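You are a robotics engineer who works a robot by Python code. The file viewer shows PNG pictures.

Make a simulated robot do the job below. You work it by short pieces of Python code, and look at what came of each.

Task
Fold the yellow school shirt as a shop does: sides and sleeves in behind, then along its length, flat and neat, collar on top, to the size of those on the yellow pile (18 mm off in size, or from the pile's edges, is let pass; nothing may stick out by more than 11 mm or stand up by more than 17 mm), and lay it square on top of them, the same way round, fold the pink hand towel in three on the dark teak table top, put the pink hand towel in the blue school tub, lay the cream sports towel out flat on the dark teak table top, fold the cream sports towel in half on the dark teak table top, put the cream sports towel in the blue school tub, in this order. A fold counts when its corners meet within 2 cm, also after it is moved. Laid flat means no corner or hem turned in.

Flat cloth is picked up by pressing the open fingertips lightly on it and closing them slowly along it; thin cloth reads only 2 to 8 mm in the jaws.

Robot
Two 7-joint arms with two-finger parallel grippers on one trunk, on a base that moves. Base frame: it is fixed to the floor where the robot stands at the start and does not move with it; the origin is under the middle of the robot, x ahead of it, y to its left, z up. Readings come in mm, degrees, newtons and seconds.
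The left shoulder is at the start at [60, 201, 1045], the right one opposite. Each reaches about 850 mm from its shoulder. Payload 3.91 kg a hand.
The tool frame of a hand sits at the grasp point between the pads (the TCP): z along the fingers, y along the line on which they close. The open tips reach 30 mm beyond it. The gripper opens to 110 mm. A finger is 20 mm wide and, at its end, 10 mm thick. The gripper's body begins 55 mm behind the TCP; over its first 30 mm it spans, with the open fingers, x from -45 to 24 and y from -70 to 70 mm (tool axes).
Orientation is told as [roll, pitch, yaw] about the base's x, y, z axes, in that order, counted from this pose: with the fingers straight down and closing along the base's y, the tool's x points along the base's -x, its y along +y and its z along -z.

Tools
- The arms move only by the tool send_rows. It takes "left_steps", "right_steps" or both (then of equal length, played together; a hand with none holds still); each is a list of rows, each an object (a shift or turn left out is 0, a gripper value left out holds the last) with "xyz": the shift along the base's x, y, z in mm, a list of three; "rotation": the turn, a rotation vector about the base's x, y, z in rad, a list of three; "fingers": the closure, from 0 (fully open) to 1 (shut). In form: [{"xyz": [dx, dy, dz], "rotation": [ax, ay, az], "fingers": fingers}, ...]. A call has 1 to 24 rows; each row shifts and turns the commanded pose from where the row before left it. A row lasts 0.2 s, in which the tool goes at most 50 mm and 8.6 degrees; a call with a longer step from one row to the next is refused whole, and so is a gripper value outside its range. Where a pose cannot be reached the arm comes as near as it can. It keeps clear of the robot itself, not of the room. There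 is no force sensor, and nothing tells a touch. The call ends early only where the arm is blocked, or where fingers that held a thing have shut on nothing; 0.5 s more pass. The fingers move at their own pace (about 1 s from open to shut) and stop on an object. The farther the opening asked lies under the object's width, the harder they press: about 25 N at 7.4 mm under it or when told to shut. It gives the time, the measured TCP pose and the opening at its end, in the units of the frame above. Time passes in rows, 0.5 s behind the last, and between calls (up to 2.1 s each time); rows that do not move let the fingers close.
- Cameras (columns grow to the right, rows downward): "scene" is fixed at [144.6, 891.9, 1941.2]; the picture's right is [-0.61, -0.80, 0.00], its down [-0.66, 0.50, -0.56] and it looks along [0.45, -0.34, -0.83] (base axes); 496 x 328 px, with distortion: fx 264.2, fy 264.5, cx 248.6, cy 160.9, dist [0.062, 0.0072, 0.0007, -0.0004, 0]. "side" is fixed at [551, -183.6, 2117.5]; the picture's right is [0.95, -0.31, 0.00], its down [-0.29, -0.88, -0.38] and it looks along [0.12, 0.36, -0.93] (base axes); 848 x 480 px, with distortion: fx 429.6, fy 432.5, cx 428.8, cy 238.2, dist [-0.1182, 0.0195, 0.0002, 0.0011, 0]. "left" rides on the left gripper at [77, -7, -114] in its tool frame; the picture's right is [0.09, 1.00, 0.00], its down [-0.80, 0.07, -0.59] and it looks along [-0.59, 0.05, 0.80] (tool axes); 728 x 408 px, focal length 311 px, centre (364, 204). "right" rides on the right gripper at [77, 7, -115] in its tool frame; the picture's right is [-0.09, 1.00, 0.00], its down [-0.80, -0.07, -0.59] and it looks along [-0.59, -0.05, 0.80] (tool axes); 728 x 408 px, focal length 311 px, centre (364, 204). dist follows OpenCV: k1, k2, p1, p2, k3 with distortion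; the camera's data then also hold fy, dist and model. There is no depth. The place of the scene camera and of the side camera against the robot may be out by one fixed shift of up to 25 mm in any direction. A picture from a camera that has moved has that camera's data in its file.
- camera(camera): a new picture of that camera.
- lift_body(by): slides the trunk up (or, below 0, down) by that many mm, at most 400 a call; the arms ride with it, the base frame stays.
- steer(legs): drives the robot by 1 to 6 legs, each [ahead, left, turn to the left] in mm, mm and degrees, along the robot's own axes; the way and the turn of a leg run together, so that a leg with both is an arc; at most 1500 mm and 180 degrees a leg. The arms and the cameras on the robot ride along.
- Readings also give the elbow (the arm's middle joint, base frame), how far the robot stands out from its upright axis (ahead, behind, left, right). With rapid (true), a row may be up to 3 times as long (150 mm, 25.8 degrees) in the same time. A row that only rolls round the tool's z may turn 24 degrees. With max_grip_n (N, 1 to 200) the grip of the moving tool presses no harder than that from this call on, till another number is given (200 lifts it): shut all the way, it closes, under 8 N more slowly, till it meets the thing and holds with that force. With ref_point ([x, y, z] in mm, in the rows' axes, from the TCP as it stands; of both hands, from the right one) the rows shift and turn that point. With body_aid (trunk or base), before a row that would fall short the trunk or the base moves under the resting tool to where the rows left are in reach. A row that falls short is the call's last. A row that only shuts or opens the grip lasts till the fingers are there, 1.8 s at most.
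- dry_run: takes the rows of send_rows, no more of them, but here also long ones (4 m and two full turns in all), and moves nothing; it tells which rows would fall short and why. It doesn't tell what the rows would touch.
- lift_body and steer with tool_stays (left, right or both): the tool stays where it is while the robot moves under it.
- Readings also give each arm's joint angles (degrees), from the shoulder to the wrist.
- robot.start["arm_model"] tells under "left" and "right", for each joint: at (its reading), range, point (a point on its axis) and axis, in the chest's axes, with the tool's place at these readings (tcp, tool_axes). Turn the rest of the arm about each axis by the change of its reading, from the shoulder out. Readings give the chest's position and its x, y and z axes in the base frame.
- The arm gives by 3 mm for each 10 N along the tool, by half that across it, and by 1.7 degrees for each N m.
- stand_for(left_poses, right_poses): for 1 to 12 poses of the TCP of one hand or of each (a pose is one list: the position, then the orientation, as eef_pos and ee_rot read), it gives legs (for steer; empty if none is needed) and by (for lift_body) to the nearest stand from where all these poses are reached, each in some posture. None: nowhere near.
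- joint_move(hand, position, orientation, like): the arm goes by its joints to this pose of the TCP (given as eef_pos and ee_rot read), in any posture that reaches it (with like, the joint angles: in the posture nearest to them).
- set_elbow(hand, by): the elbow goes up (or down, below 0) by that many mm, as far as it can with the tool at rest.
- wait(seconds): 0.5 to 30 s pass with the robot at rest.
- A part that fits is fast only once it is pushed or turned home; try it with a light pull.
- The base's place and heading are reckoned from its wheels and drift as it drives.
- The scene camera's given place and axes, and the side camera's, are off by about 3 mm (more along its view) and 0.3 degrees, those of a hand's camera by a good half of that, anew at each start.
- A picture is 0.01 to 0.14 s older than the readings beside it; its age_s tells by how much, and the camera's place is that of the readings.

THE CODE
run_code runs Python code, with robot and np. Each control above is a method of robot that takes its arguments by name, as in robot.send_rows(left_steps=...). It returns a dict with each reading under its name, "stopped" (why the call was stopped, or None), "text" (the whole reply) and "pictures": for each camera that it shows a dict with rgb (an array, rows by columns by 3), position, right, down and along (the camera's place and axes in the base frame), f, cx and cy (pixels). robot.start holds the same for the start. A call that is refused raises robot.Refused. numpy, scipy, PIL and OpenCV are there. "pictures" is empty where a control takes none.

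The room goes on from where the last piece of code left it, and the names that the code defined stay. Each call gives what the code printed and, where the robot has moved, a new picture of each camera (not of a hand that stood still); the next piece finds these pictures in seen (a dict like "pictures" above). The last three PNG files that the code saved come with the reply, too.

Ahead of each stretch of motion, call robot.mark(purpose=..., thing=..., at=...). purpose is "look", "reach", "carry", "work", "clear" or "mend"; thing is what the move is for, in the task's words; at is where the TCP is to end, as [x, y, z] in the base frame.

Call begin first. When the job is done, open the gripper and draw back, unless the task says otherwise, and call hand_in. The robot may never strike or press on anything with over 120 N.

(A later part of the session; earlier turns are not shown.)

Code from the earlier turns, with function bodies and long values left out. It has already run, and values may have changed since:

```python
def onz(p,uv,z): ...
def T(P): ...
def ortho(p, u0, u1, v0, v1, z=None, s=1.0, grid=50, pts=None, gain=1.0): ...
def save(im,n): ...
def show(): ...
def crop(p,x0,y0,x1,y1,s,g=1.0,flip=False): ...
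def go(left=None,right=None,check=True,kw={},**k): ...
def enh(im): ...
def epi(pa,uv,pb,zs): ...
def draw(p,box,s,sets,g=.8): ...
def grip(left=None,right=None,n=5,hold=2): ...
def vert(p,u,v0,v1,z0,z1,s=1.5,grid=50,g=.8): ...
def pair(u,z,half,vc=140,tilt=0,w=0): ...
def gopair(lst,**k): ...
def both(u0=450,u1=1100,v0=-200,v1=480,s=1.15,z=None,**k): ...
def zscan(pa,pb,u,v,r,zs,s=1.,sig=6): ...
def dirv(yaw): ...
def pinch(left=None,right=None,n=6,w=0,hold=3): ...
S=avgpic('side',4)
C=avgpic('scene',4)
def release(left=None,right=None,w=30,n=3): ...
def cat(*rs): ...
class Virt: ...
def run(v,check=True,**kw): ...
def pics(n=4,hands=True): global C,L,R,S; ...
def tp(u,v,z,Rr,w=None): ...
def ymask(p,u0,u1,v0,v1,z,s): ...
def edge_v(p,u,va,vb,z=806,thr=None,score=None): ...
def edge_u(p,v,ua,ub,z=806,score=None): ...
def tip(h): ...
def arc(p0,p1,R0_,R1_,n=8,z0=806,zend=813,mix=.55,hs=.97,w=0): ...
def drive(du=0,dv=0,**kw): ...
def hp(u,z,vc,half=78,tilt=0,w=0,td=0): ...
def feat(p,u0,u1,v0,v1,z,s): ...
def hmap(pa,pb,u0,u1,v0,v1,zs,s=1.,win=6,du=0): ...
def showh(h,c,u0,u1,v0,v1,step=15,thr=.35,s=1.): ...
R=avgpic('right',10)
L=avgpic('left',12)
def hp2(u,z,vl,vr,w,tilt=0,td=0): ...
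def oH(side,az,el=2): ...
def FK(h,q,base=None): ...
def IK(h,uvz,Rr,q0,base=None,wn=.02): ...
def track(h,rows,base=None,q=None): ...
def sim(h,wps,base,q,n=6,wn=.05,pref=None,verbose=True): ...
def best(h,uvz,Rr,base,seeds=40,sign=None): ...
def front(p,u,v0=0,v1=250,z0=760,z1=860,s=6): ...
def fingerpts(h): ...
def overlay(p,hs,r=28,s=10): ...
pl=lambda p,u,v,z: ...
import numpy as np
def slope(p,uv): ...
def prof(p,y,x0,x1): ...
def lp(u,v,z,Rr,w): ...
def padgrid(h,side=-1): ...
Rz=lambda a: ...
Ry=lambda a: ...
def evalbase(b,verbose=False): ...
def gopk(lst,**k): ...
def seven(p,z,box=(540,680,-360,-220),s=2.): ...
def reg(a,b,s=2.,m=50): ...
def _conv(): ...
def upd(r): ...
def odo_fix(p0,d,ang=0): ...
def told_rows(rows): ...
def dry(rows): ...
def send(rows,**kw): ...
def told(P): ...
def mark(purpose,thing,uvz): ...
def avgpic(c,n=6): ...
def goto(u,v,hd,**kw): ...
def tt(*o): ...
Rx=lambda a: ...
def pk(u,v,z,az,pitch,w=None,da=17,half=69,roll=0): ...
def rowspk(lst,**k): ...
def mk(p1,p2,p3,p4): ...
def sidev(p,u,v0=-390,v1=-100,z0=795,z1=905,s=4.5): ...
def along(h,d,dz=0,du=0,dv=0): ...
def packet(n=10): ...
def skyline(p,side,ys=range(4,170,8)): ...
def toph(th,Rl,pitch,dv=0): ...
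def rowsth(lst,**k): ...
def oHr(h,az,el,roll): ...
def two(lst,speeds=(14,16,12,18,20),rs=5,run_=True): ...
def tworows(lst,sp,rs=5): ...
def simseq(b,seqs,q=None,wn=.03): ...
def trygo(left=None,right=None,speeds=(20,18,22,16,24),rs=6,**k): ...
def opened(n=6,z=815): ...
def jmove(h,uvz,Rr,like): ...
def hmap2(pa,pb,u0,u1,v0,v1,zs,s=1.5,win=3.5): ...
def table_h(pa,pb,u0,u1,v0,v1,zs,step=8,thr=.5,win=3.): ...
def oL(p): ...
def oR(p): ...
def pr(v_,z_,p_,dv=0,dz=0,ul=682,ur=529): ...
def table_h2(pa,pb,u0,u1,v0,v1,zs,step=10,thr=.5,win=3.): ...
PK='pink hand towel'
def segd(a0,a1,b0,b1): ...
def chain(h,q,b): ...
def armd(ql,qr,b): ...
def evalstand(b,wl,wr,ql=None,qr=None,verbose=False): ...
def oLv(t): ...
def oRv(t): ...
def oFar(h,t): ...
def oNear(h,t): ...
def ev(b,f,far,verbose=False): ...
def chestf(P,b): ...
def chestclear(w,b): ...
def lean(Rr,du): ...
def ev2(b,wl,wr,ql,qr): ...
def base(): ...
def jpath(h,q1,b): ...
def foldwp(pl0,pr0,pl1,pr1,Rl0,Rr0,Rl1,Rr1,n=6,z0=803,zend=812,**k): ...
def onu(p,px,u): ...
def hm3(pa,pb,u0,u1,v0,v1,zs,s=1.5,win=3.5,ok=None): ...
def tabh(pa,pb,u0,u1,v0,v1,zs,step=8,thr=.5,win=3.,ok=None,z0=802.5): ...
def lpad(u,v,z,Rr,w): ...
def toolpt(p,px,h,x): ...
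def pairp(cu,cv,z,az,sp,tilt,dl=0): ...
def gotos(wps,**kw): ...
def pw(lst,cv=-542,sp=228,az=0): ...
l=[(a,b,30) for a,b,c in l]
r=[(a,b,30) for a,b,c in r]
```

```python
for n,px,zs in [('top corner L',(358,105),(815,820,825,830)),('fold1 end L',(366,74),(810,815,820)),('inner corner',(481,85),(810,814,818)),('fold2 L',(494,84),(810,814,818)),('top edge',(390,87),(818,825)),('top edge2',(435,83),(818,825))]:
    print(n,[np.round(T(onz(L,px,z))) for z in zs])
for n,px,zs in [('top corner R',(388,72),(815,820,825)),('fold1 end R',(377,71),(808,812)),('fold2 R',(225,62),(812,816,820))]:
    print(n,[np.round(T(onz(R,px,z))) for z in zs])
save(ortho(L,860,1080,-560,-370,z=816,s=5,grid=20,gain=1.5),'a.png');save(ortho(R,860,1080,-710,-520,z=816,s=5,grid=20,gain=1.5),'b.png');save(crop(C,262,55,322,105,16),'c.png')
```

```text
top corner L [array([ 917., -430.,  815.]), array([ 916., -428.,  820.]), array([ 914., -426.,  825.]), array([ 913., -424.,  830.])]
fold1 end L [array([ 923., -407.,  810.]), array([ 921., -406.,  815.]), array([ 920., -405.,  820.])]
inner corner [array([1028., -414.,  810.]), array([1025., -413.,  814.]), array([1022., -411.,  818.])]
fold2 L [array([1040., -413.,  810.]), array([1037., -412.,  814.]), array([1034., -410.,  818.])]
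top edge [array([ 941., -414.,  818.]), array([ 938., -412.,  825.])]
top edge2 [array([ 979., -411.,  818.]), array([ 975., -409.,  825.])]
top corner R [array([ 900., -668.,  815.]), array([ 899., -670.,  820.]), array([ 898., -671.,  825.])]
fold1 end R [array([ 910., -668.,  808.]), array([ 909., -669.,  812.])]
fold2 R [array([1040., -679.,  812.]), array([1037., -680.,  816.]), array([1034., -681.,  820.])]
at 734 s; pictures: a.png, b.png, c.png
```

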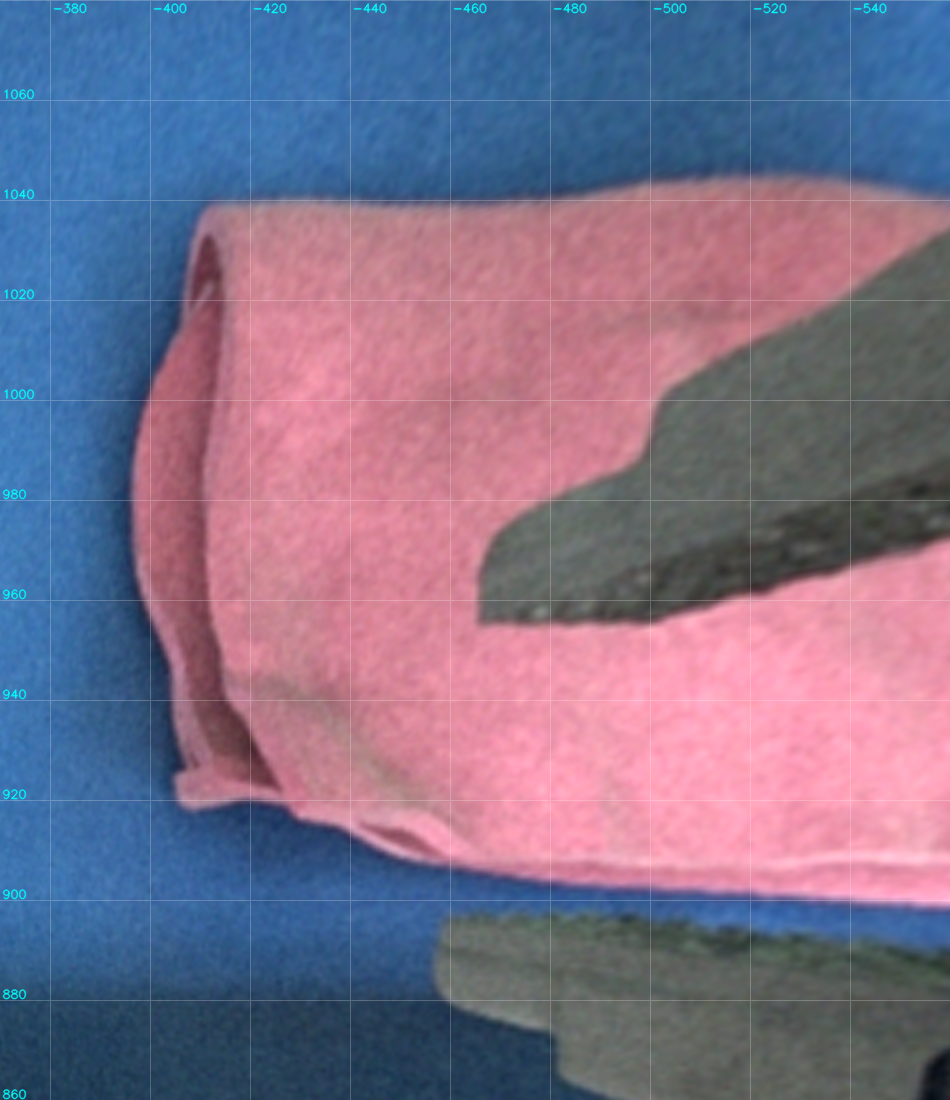

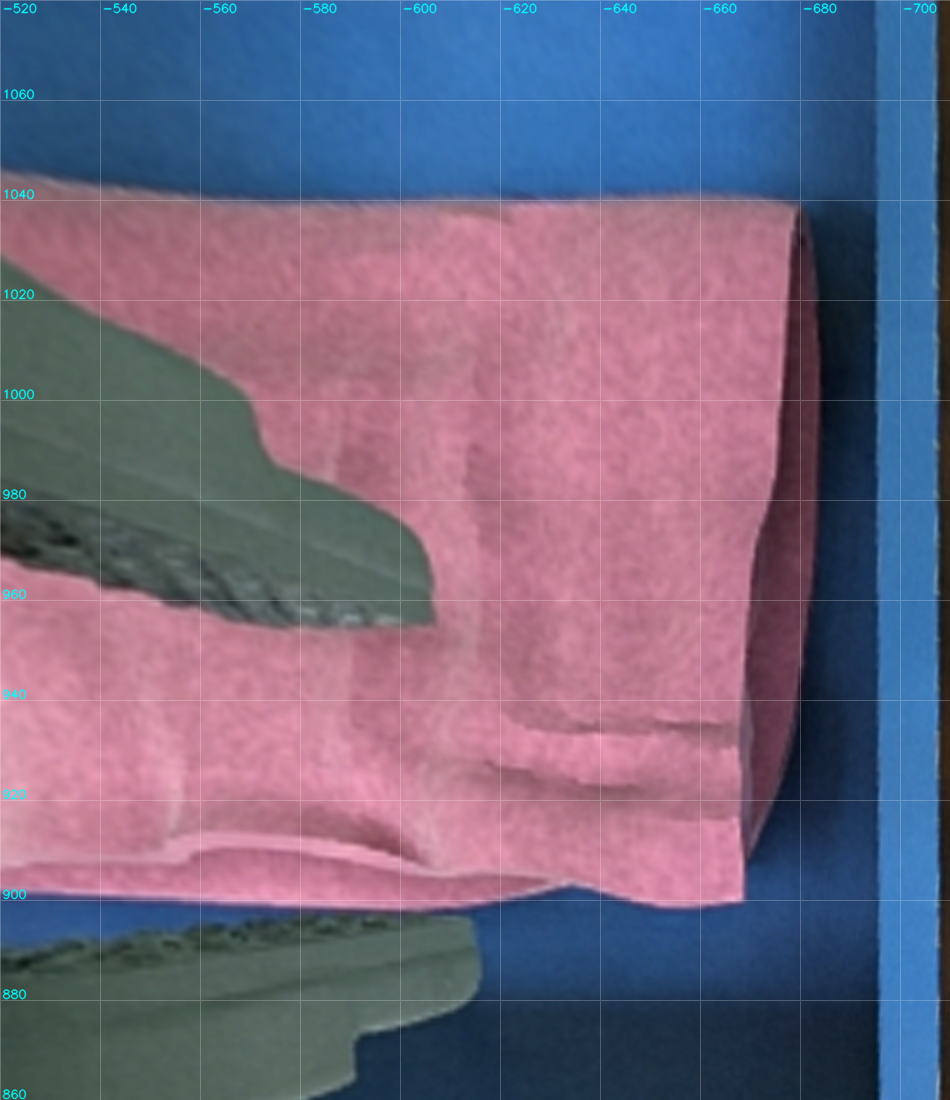

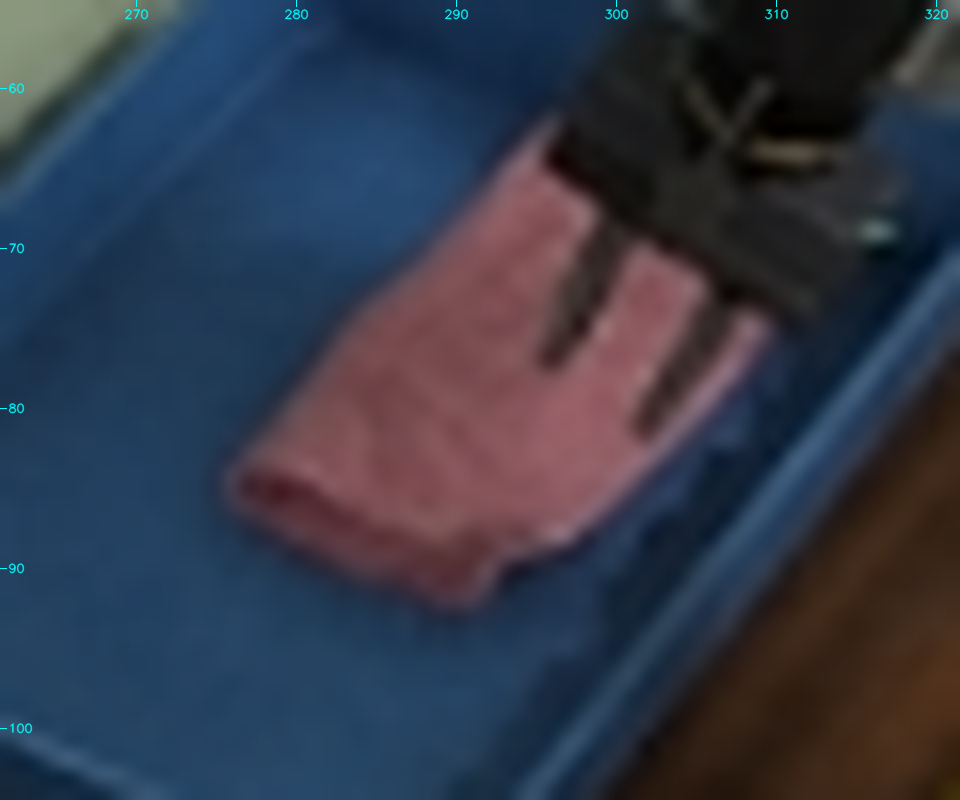

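```python
L1=L;R1=R
mark('clear',PK,(860,-320,965))
print(trygo(left=[tp(868,-320,935,oH('left',0,75),30)],speeds=(30,26,34),rs=5));show()
pics(1)
save(crop(L,300,90,540,250,6,.75),'a.png');save(crop(S,560,295,660,405,9),'b.png');save(crop(C,262,55,322,105,16),'c.png')
```

```text
True
left uvz [ 860.6 -321.   964.4] fing [ 0.26 -0.01 -0.97] close [0.97 0.   0.26] w 31.1 q [-11.  51.   8.  89. -47.  41. -41.] elb [ 614. -164. 1356.]
right uvz [ 886.2 -650.4  944.8] fing [ 0.26 -0.   -0.97] close [-0.97  0.   -0.26] w 30.6 q [-10.  48. -25.  86.   1.  30. -97.] elb [ 609. -629. 1363.]
base [ 299. -393.] 20.0 chest z 1137.6 t 735.8
at 736 s; pictures: scene, left, side, a.png, b.png, c.png
```

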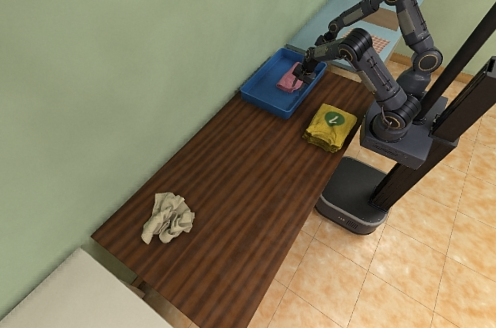

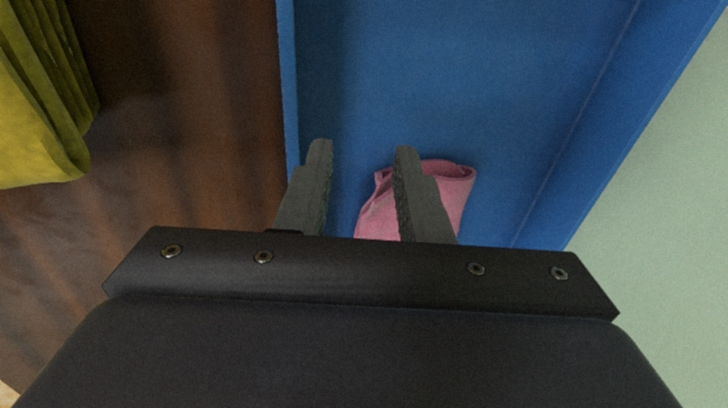

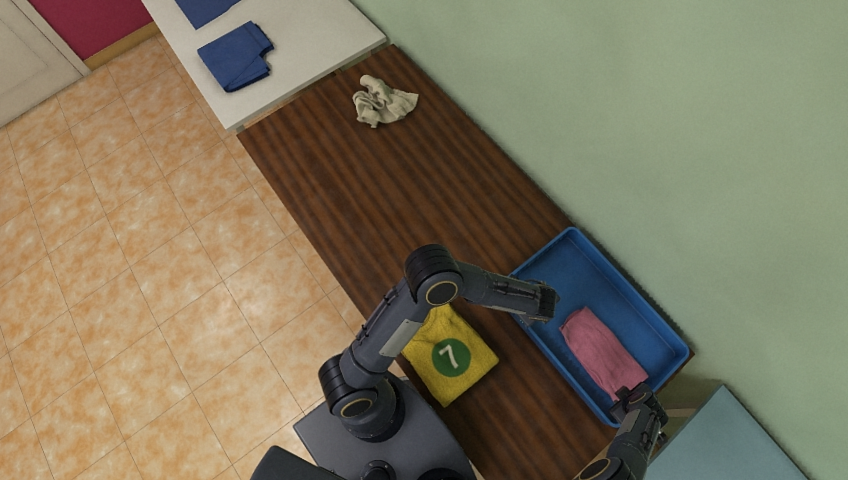

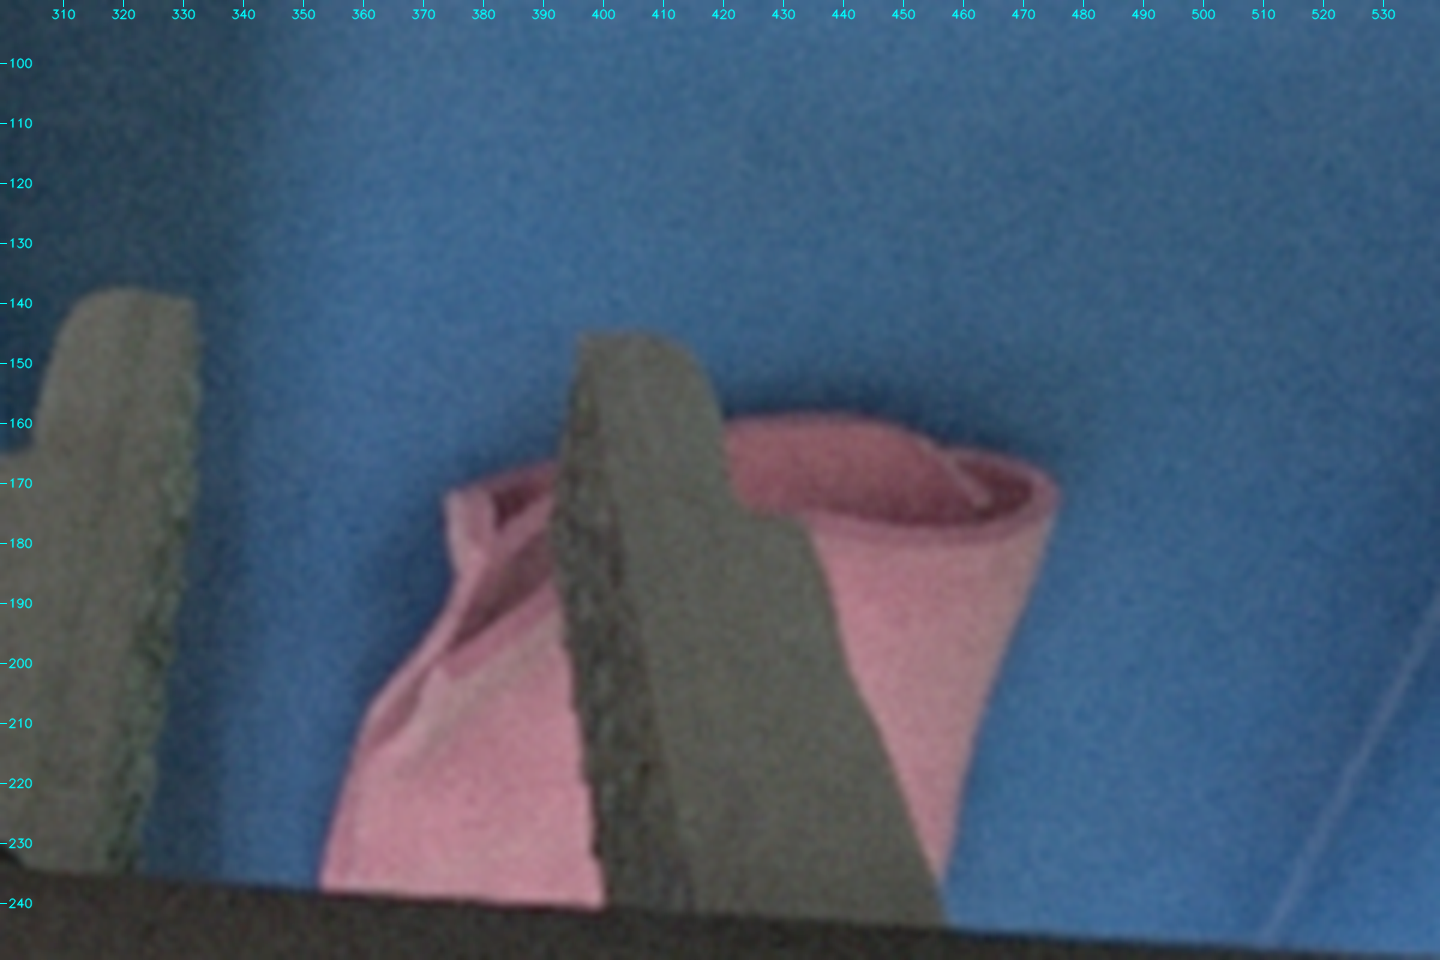

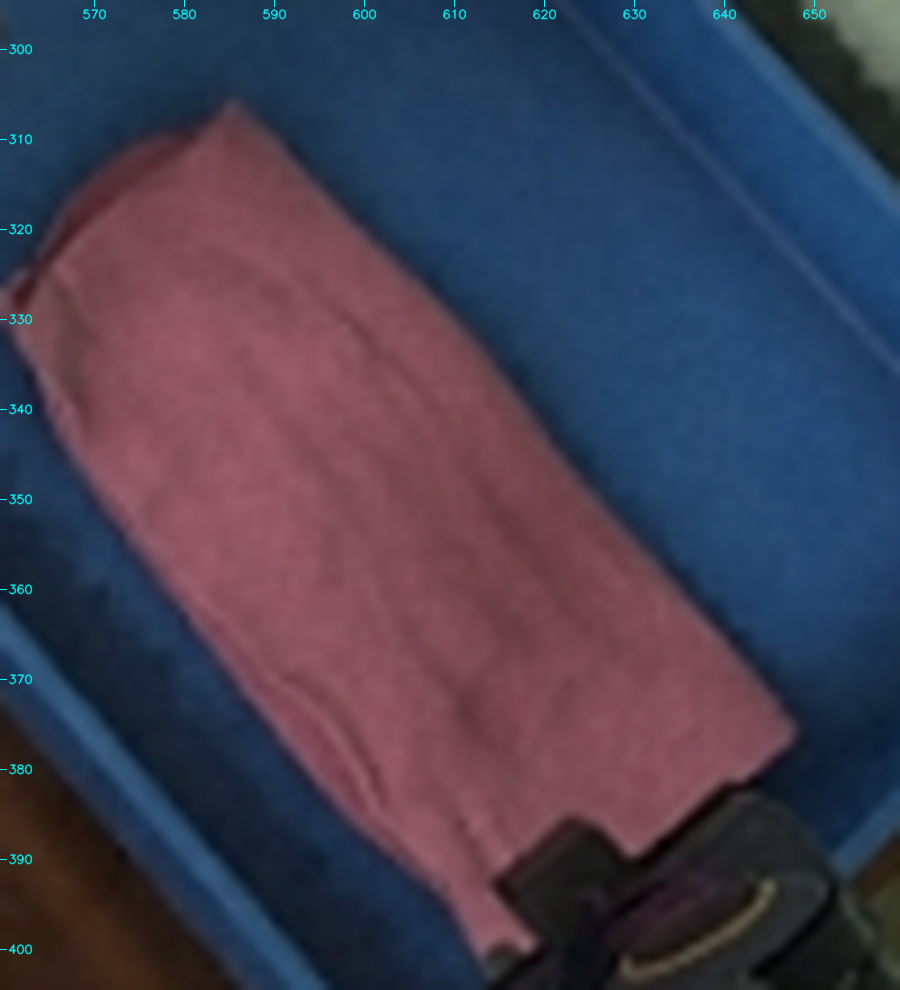

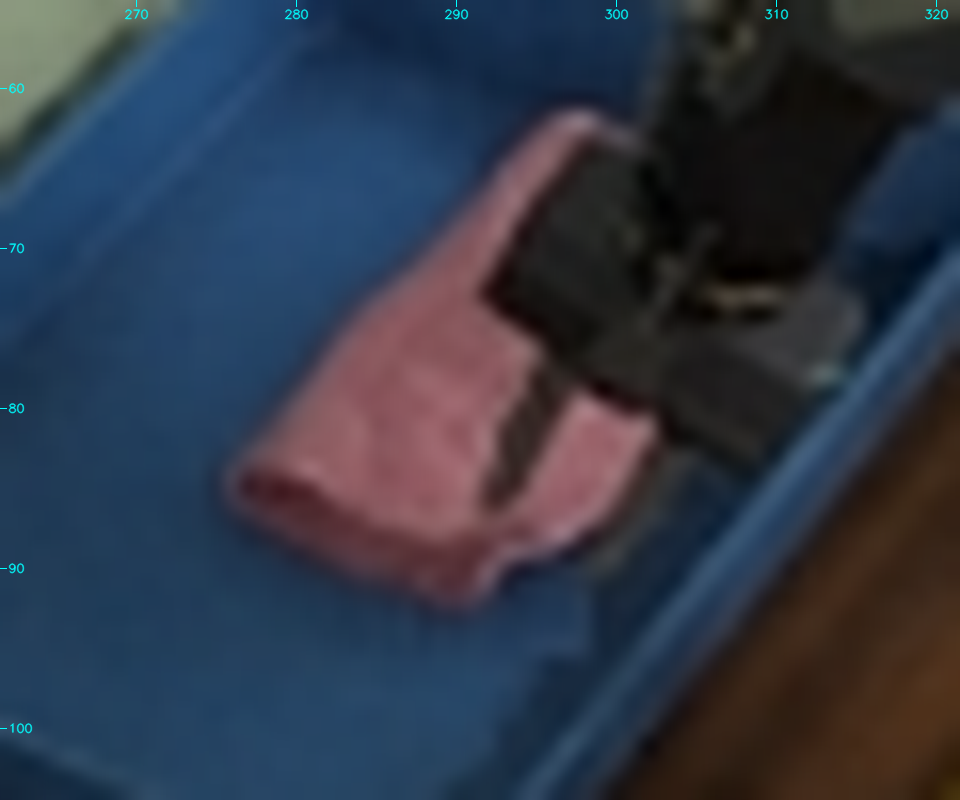

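```python
print('top corner',tt((L1,(359,104)),(L,(372.5,200))),tt((L1,(359,104)),(S,(561.5,331))))
print('fold1 end',tt((L1,(363,76)),(L,(374.5,173))),tt((L1,(370,73)),(L,(380,171))))
print('inner corner',tt((L1,(481,85)),(L,(464,173))))
print('fold2',tt((L1,(495,85)),(L,(474,172))))
print('top edge kink',tt((L1,(390,87)),(L,(392,187))))
print('gap',tt((L1,(348,136)),(L,(363,213))))
save(crop(L1,335,55,415,155,12,.7),'a.png');save(crop(L,345,150,405,230,15,.7),'b.png')
```

```text
top corner (array([ 909.1, -417.8,  845.9]), [0.2, 0.2]) (array([ 907.7, -415.6,  852.1]), [0.2, 0.2])
fold1 end (array([ 919.2, -407.6,  814.3]), [0.2, 0.2]) (array([ 924.3, -405.1,  815.2]), [0.1, 0.1])
inner corner (array([1020.4, -410.9,  820.2]), [0.2, 0.2])
fold2 (array([1033.5, -410.6,  820. ]), [0.3, 0.3])
top edge kink (array([ 930.1, -407.2,  841.9]), [1.6, 1.6])
gap (array([ 908.8, -452.7,  822.1]), [0.0, 0.0])
at 736 s; pictures: a.png, b.png
```

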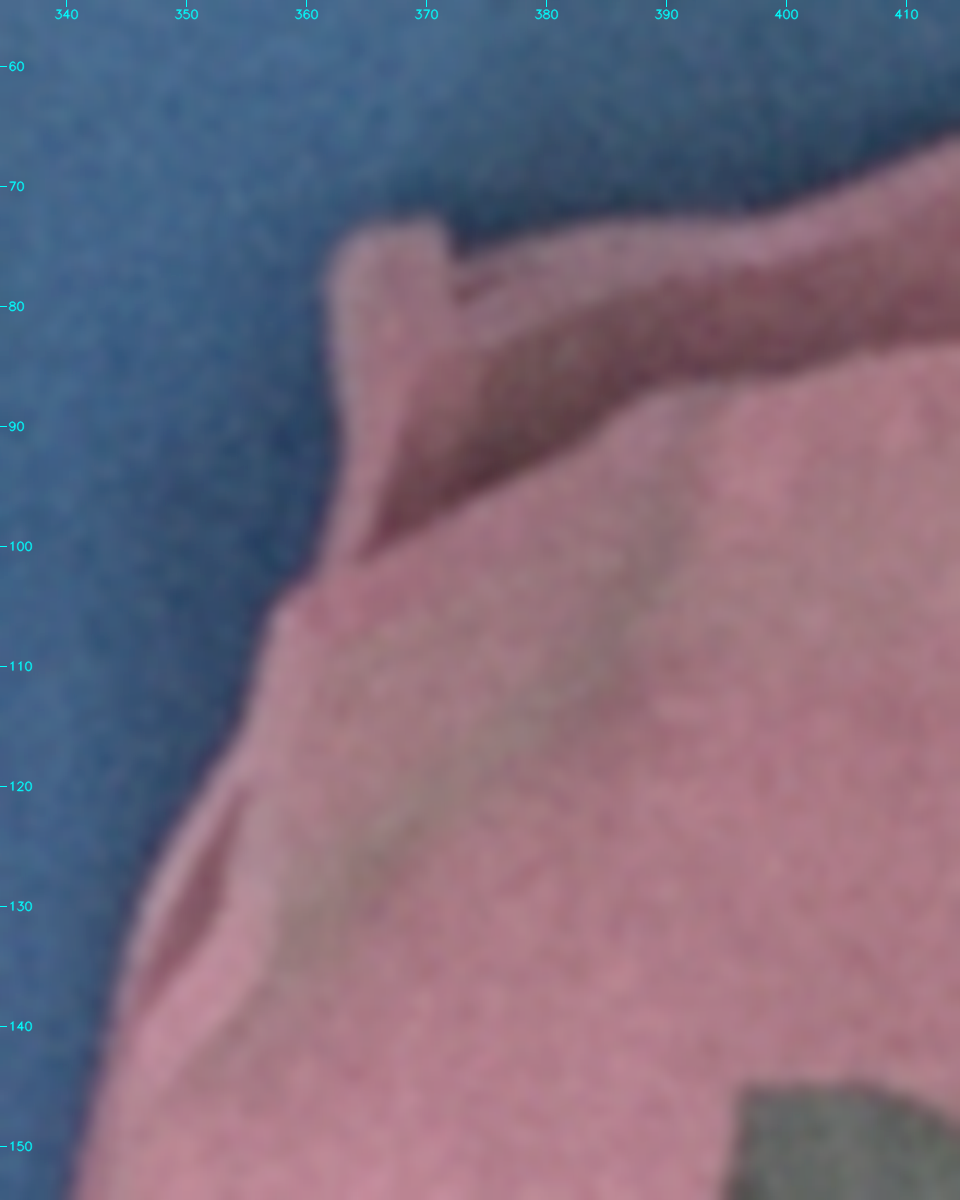

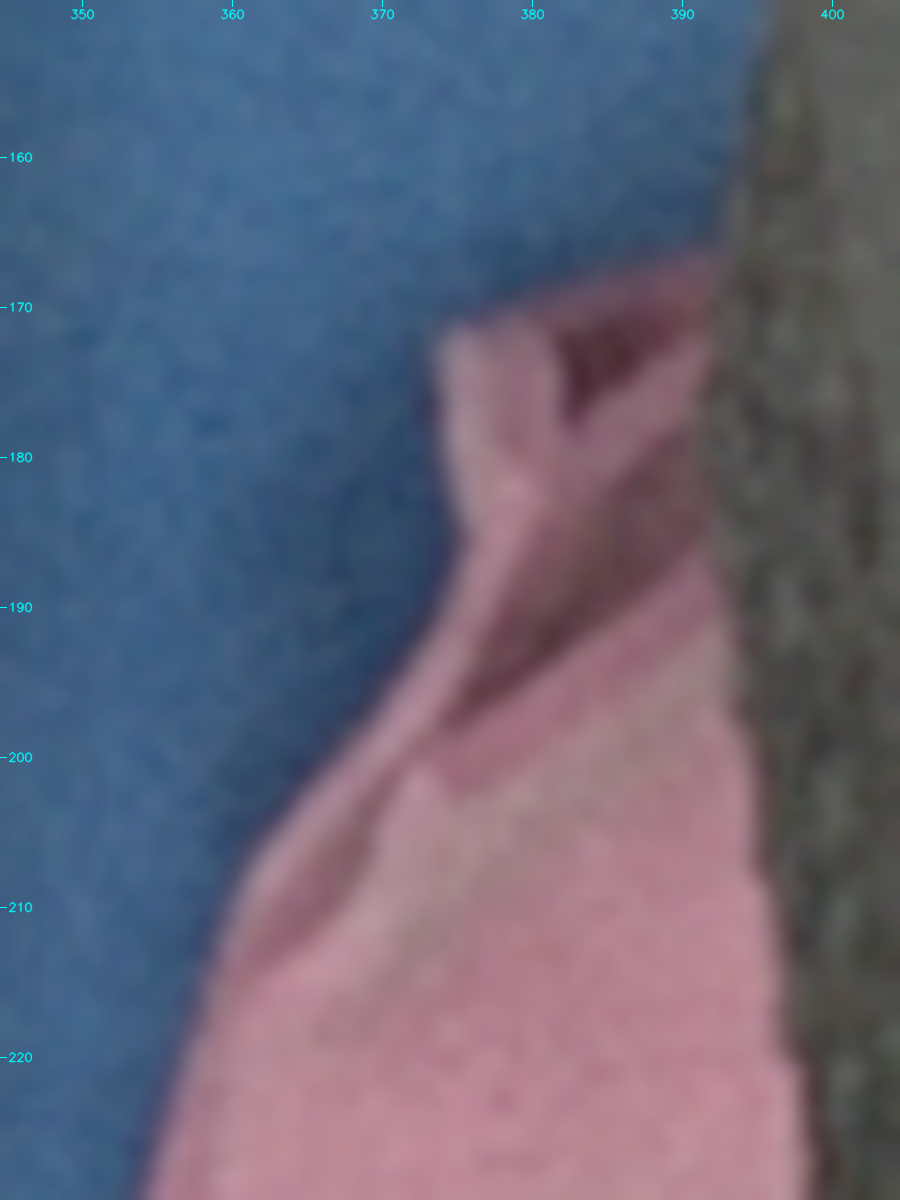

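```python
mark('mend',PK,(903,-419,850))
Rl=oH('left',0,78)
print(trygo(left=[tp(915,-390,900,Rl,8),tp(932,-419,862,Rl,2),tp(930,-419,850,Rl,2)],speeds=(26,24,28),rs=5))
print(trygo(left=[tp(923,-419,835,Rl,2),tp(912,-419,825,Rl,2),tp(907,-419,821,Rl,2)],speeds=(7,8,6),rs=5));show()
pics(1);Lp=L
print(trygo(left=[tp(906,-419,845,Rl,2),tp(895,-405,905,Rl,20),tp(890,-400,915,oH('left',0,75),30)],speeds=(20,22,18),rs=5));show()
pics(1)
save(crop(Lp,290,50,530,210,6,.75),'a.png');save(crop(L,300,50,540,210,6,.75),'b.png')
```

```text
True
True
left uvz [ 901.  -420.6  850.9] fing [ 0.2   0.   -0.98] close [0.98 0.   0.2 ] w 0.0 q [-17.  77.   7.  63. -45.  44. -40.] elb [ 673. -254. 1243.]
right uvz [ 886.2 -650.7  944.7] fing [ 0.26 -0.   -0.97] close [-0.97  0.   -0.26] w 30.6 q [-10.  48. -25.  86.   1.  30. -97.] elb [ 609. -629. 1364.]
base [ 299. -393.] 20.0 chest z 1137.6 t 739.4
True
left uvz [ 882.1 -401.4  944.7] fing [ 0.25 -0.   -0.97] close [0.97 0.   0.25] w 30.2 q [-18.  62.   9.  76. -46.  46. -37.] elb [ 640. -222. 1320.]
right uvz [ 886.  -650.6  944.8] fing [ 0.26 -0.   -0.97] close [-0.97  0.   -0.26] w 30.6 q [-10.  48. -25.  86.   1.  31. -97.] elb [ 609. -629. 1363.]
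base [ 299. -393.] 20.0 chest z 1136.7 t 740.9
at 741 s; pictures: scene, left, side, a.png, b.png
```

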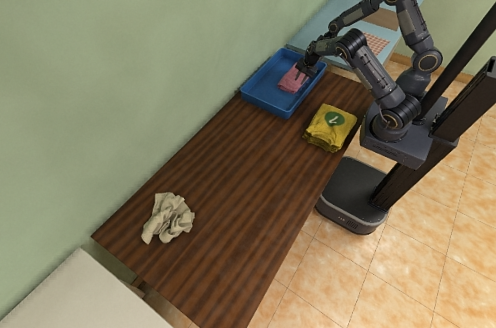

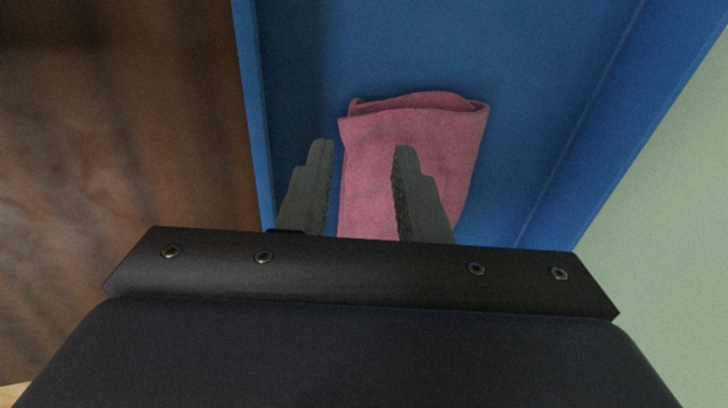

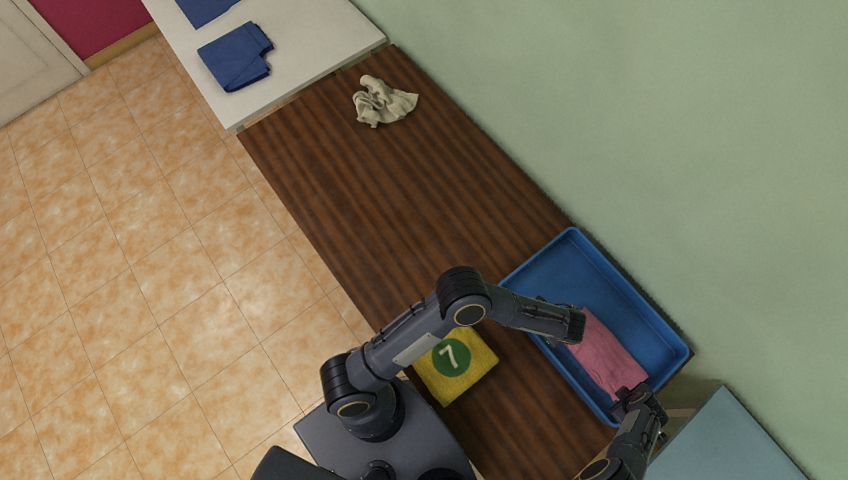

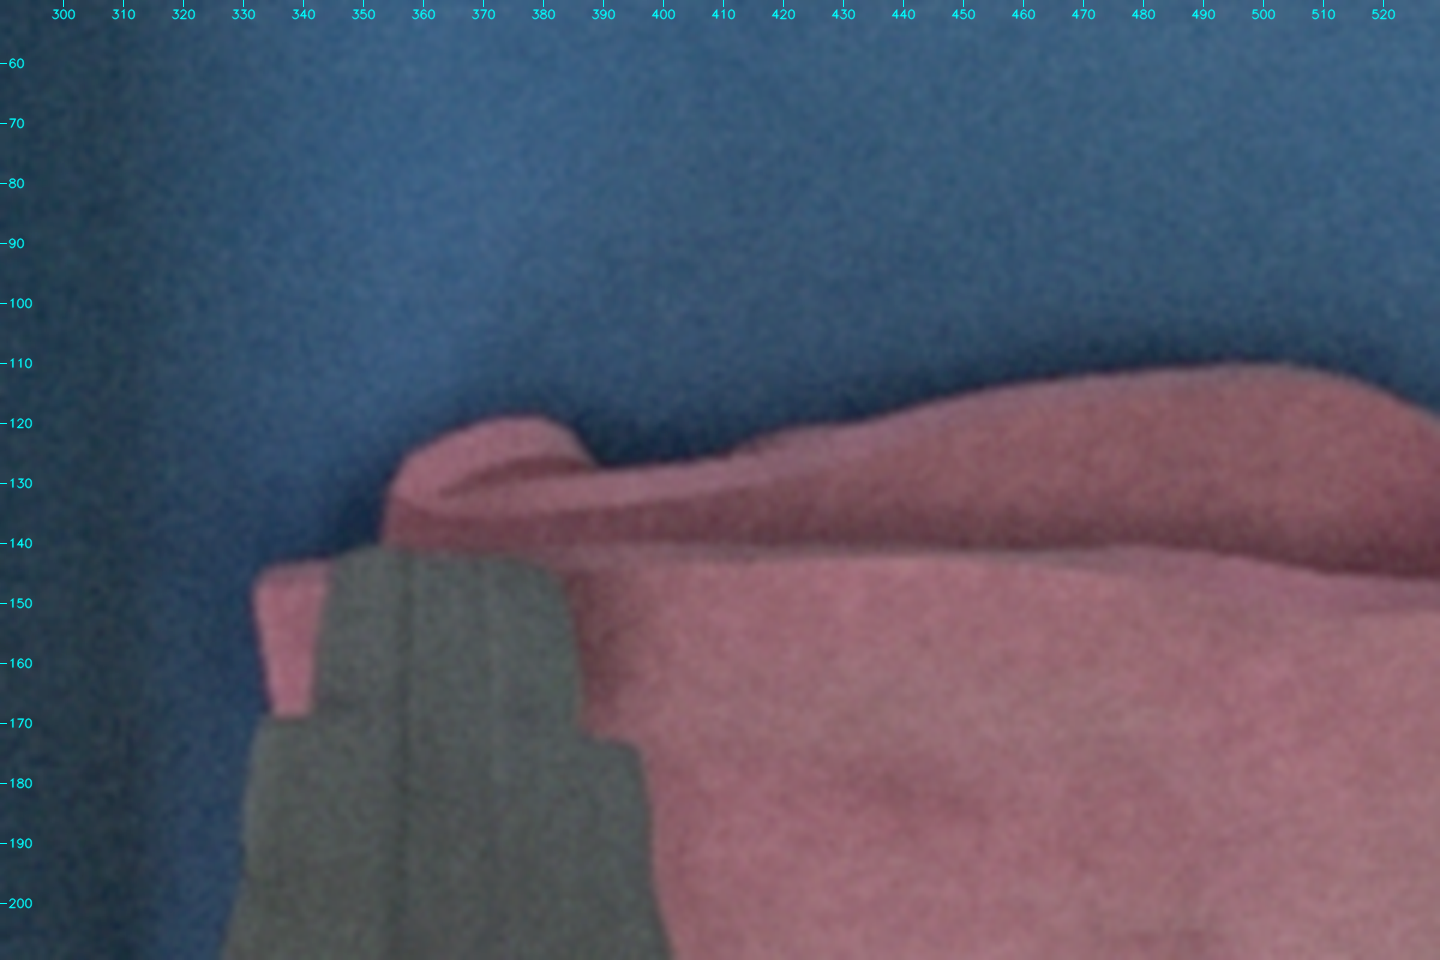

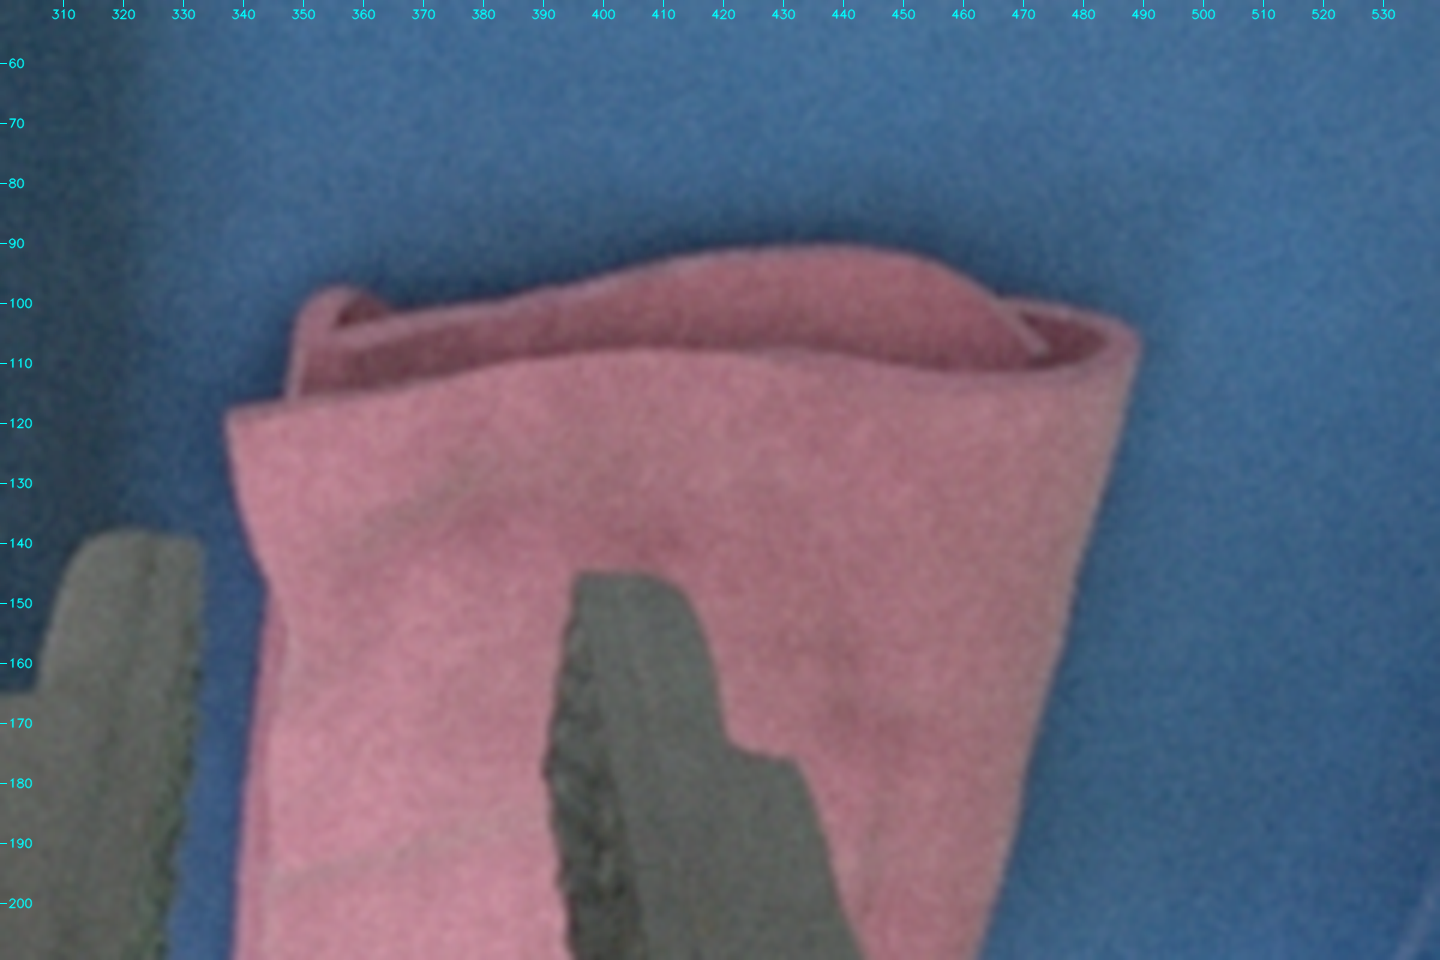

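```python
L2=L
for n,px,zs in [('top corner L',(337.5,118),(818,824,830)),('fold1 end L',(350,104),(812,816,820)),('inner corner',(473,107),(816,820)),('fold2 L',(487,107),(816,820))]:
    print(n,[np.round(T(onz(L,px,z))) for z in zs])
def avgpics(cam,n=6):
    ims=[]
    for i in range(n):
        pics(1); ims.append({'S':S,'C':C}[cam]['rgb'].astype(np.float32))
    p=dict({'S':S,'C':C}[cam]);p['rgb']=np.clip(np.mean(ims,0),0,255).astype(np.uint8);return p
save(crop(S,340,62,430,140,11),'a.png');save(crop(C,130,180,205,255,12),'b.png');save(np.hstack([ortho(S,820,1160,470,810,z=815,s=2.4),ortho(C,820,1160,470,810,z=815,s=2.4)]),'c.png')
```

```text
top corner L [array([ 894., -419.,  818.]), array([ 893., -416.,  824.]), array([ 892., -414.,  830.])]
fold1 end L [array([ 905., -410.,  812.]), array([ 904., -408.,  816.]), array([ 903., -407.,  820.])]
inner corner [array([1016., -411.,  816.]), array([1013., -409.,  820.])]
fold2 L [array([1030., -411.,  816.]), array([1027., -409.,  820.])]
at 741 s; pictures: a.png, b.png, c.png
```

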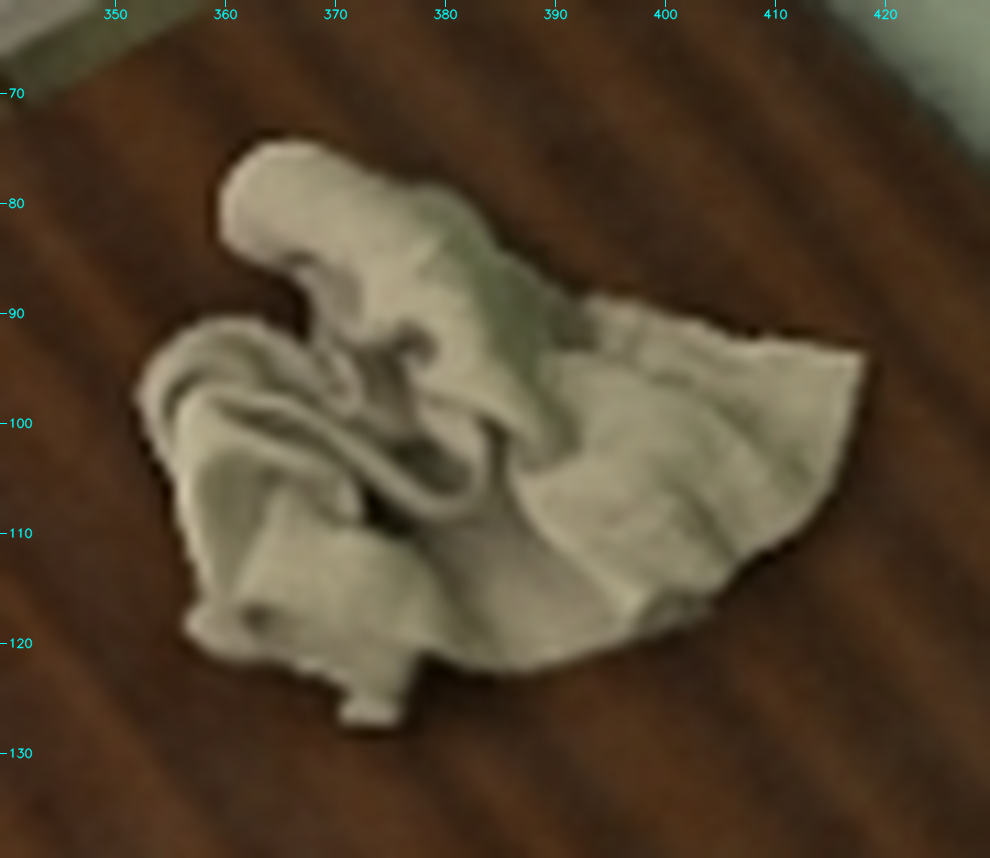

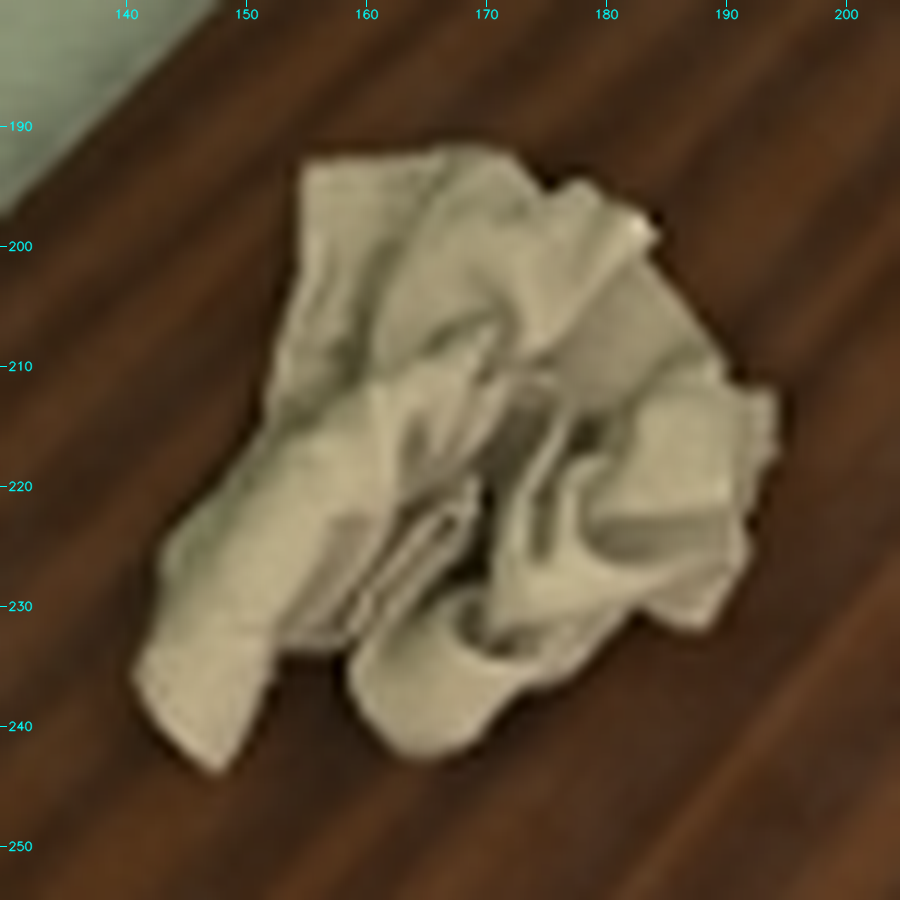

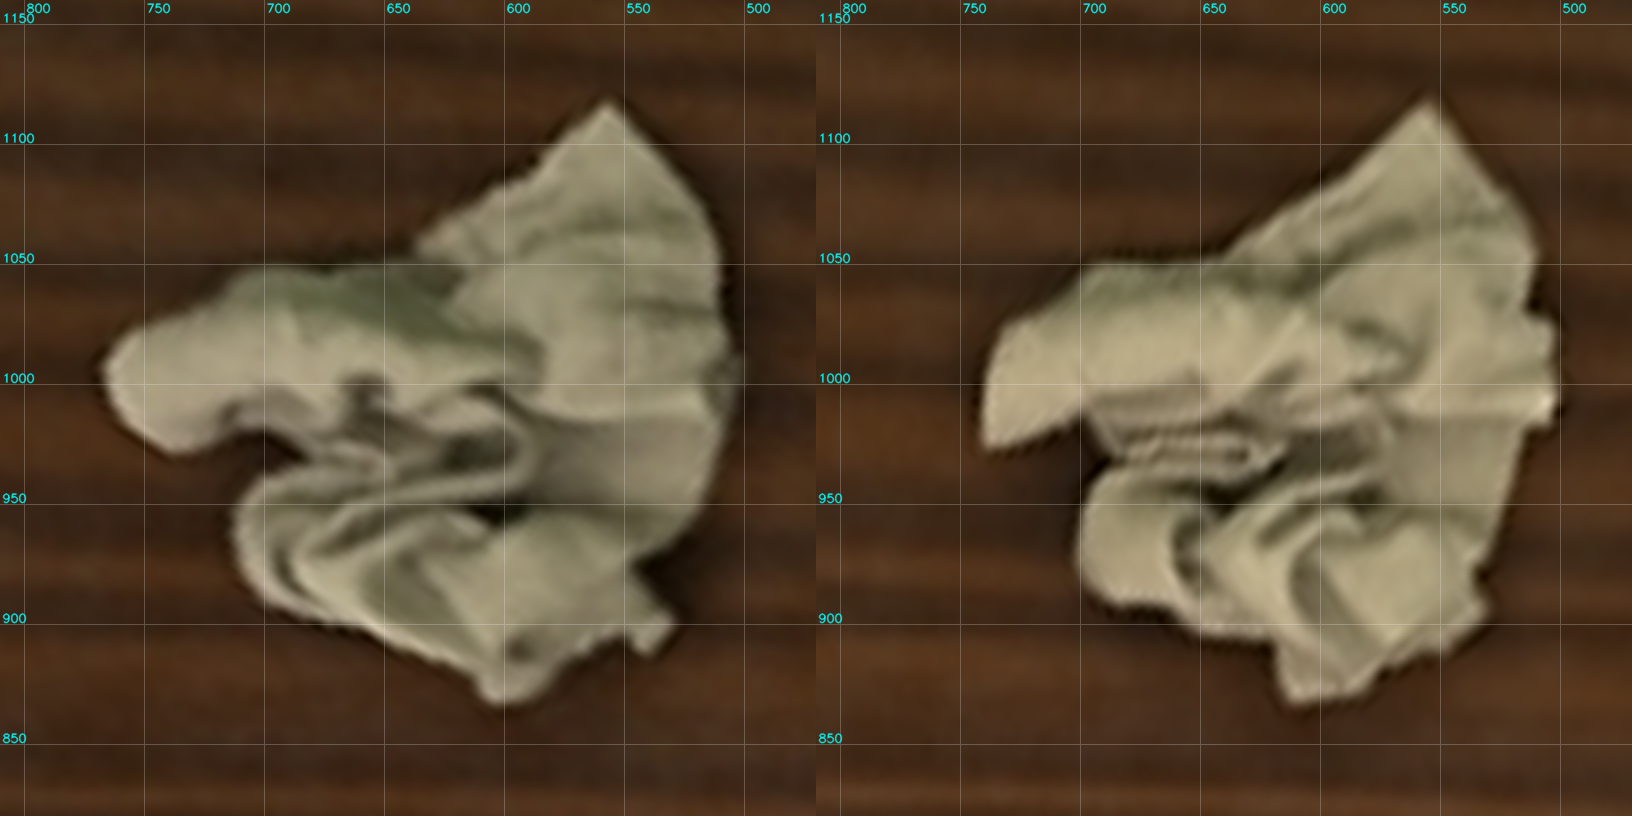

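```python
pics(4);L2=L;R2=R
mark('clear',PK,(930,-325,945))
print(trygo(left=[tp(945,-325,915,oH('left',0,75),70)],speeds=(30,26,34),rs=5));show()
pics(4);L3=L
save(crop(L2,325,80,500,150,9,.7),'a.png');save(crop(L3,270,140,445,210,9,.7),'b.png');save(ortho(S,860,1080,-710,-370,z=818,s=4,grid=20),'c.png')
```

```text
True
left uvz [ 938.  -326.1  944.9] fing [ 0.26 -0.01 -0.97] close [ 0.97 -0.    0.26] w 70.5 q [ -8.  62.  11.  67. -44.  48. -51.] elb [ 654. -178. 1298.]
right uvz [ 886.1 -650.4  944.8] fing [ 0.26 -0.   -0.97] close [-0.97  0.   -0.26] w 30.6 q [-10.  48. -25.  86.   1.  31. -97.] elb [ 609. -629. 1363.]
base [ 299. -393.] 20.0 chest z 1136.7 t 742.2
at 742 s; pictures: scene, left, side, a.png, b.png, c.png
```

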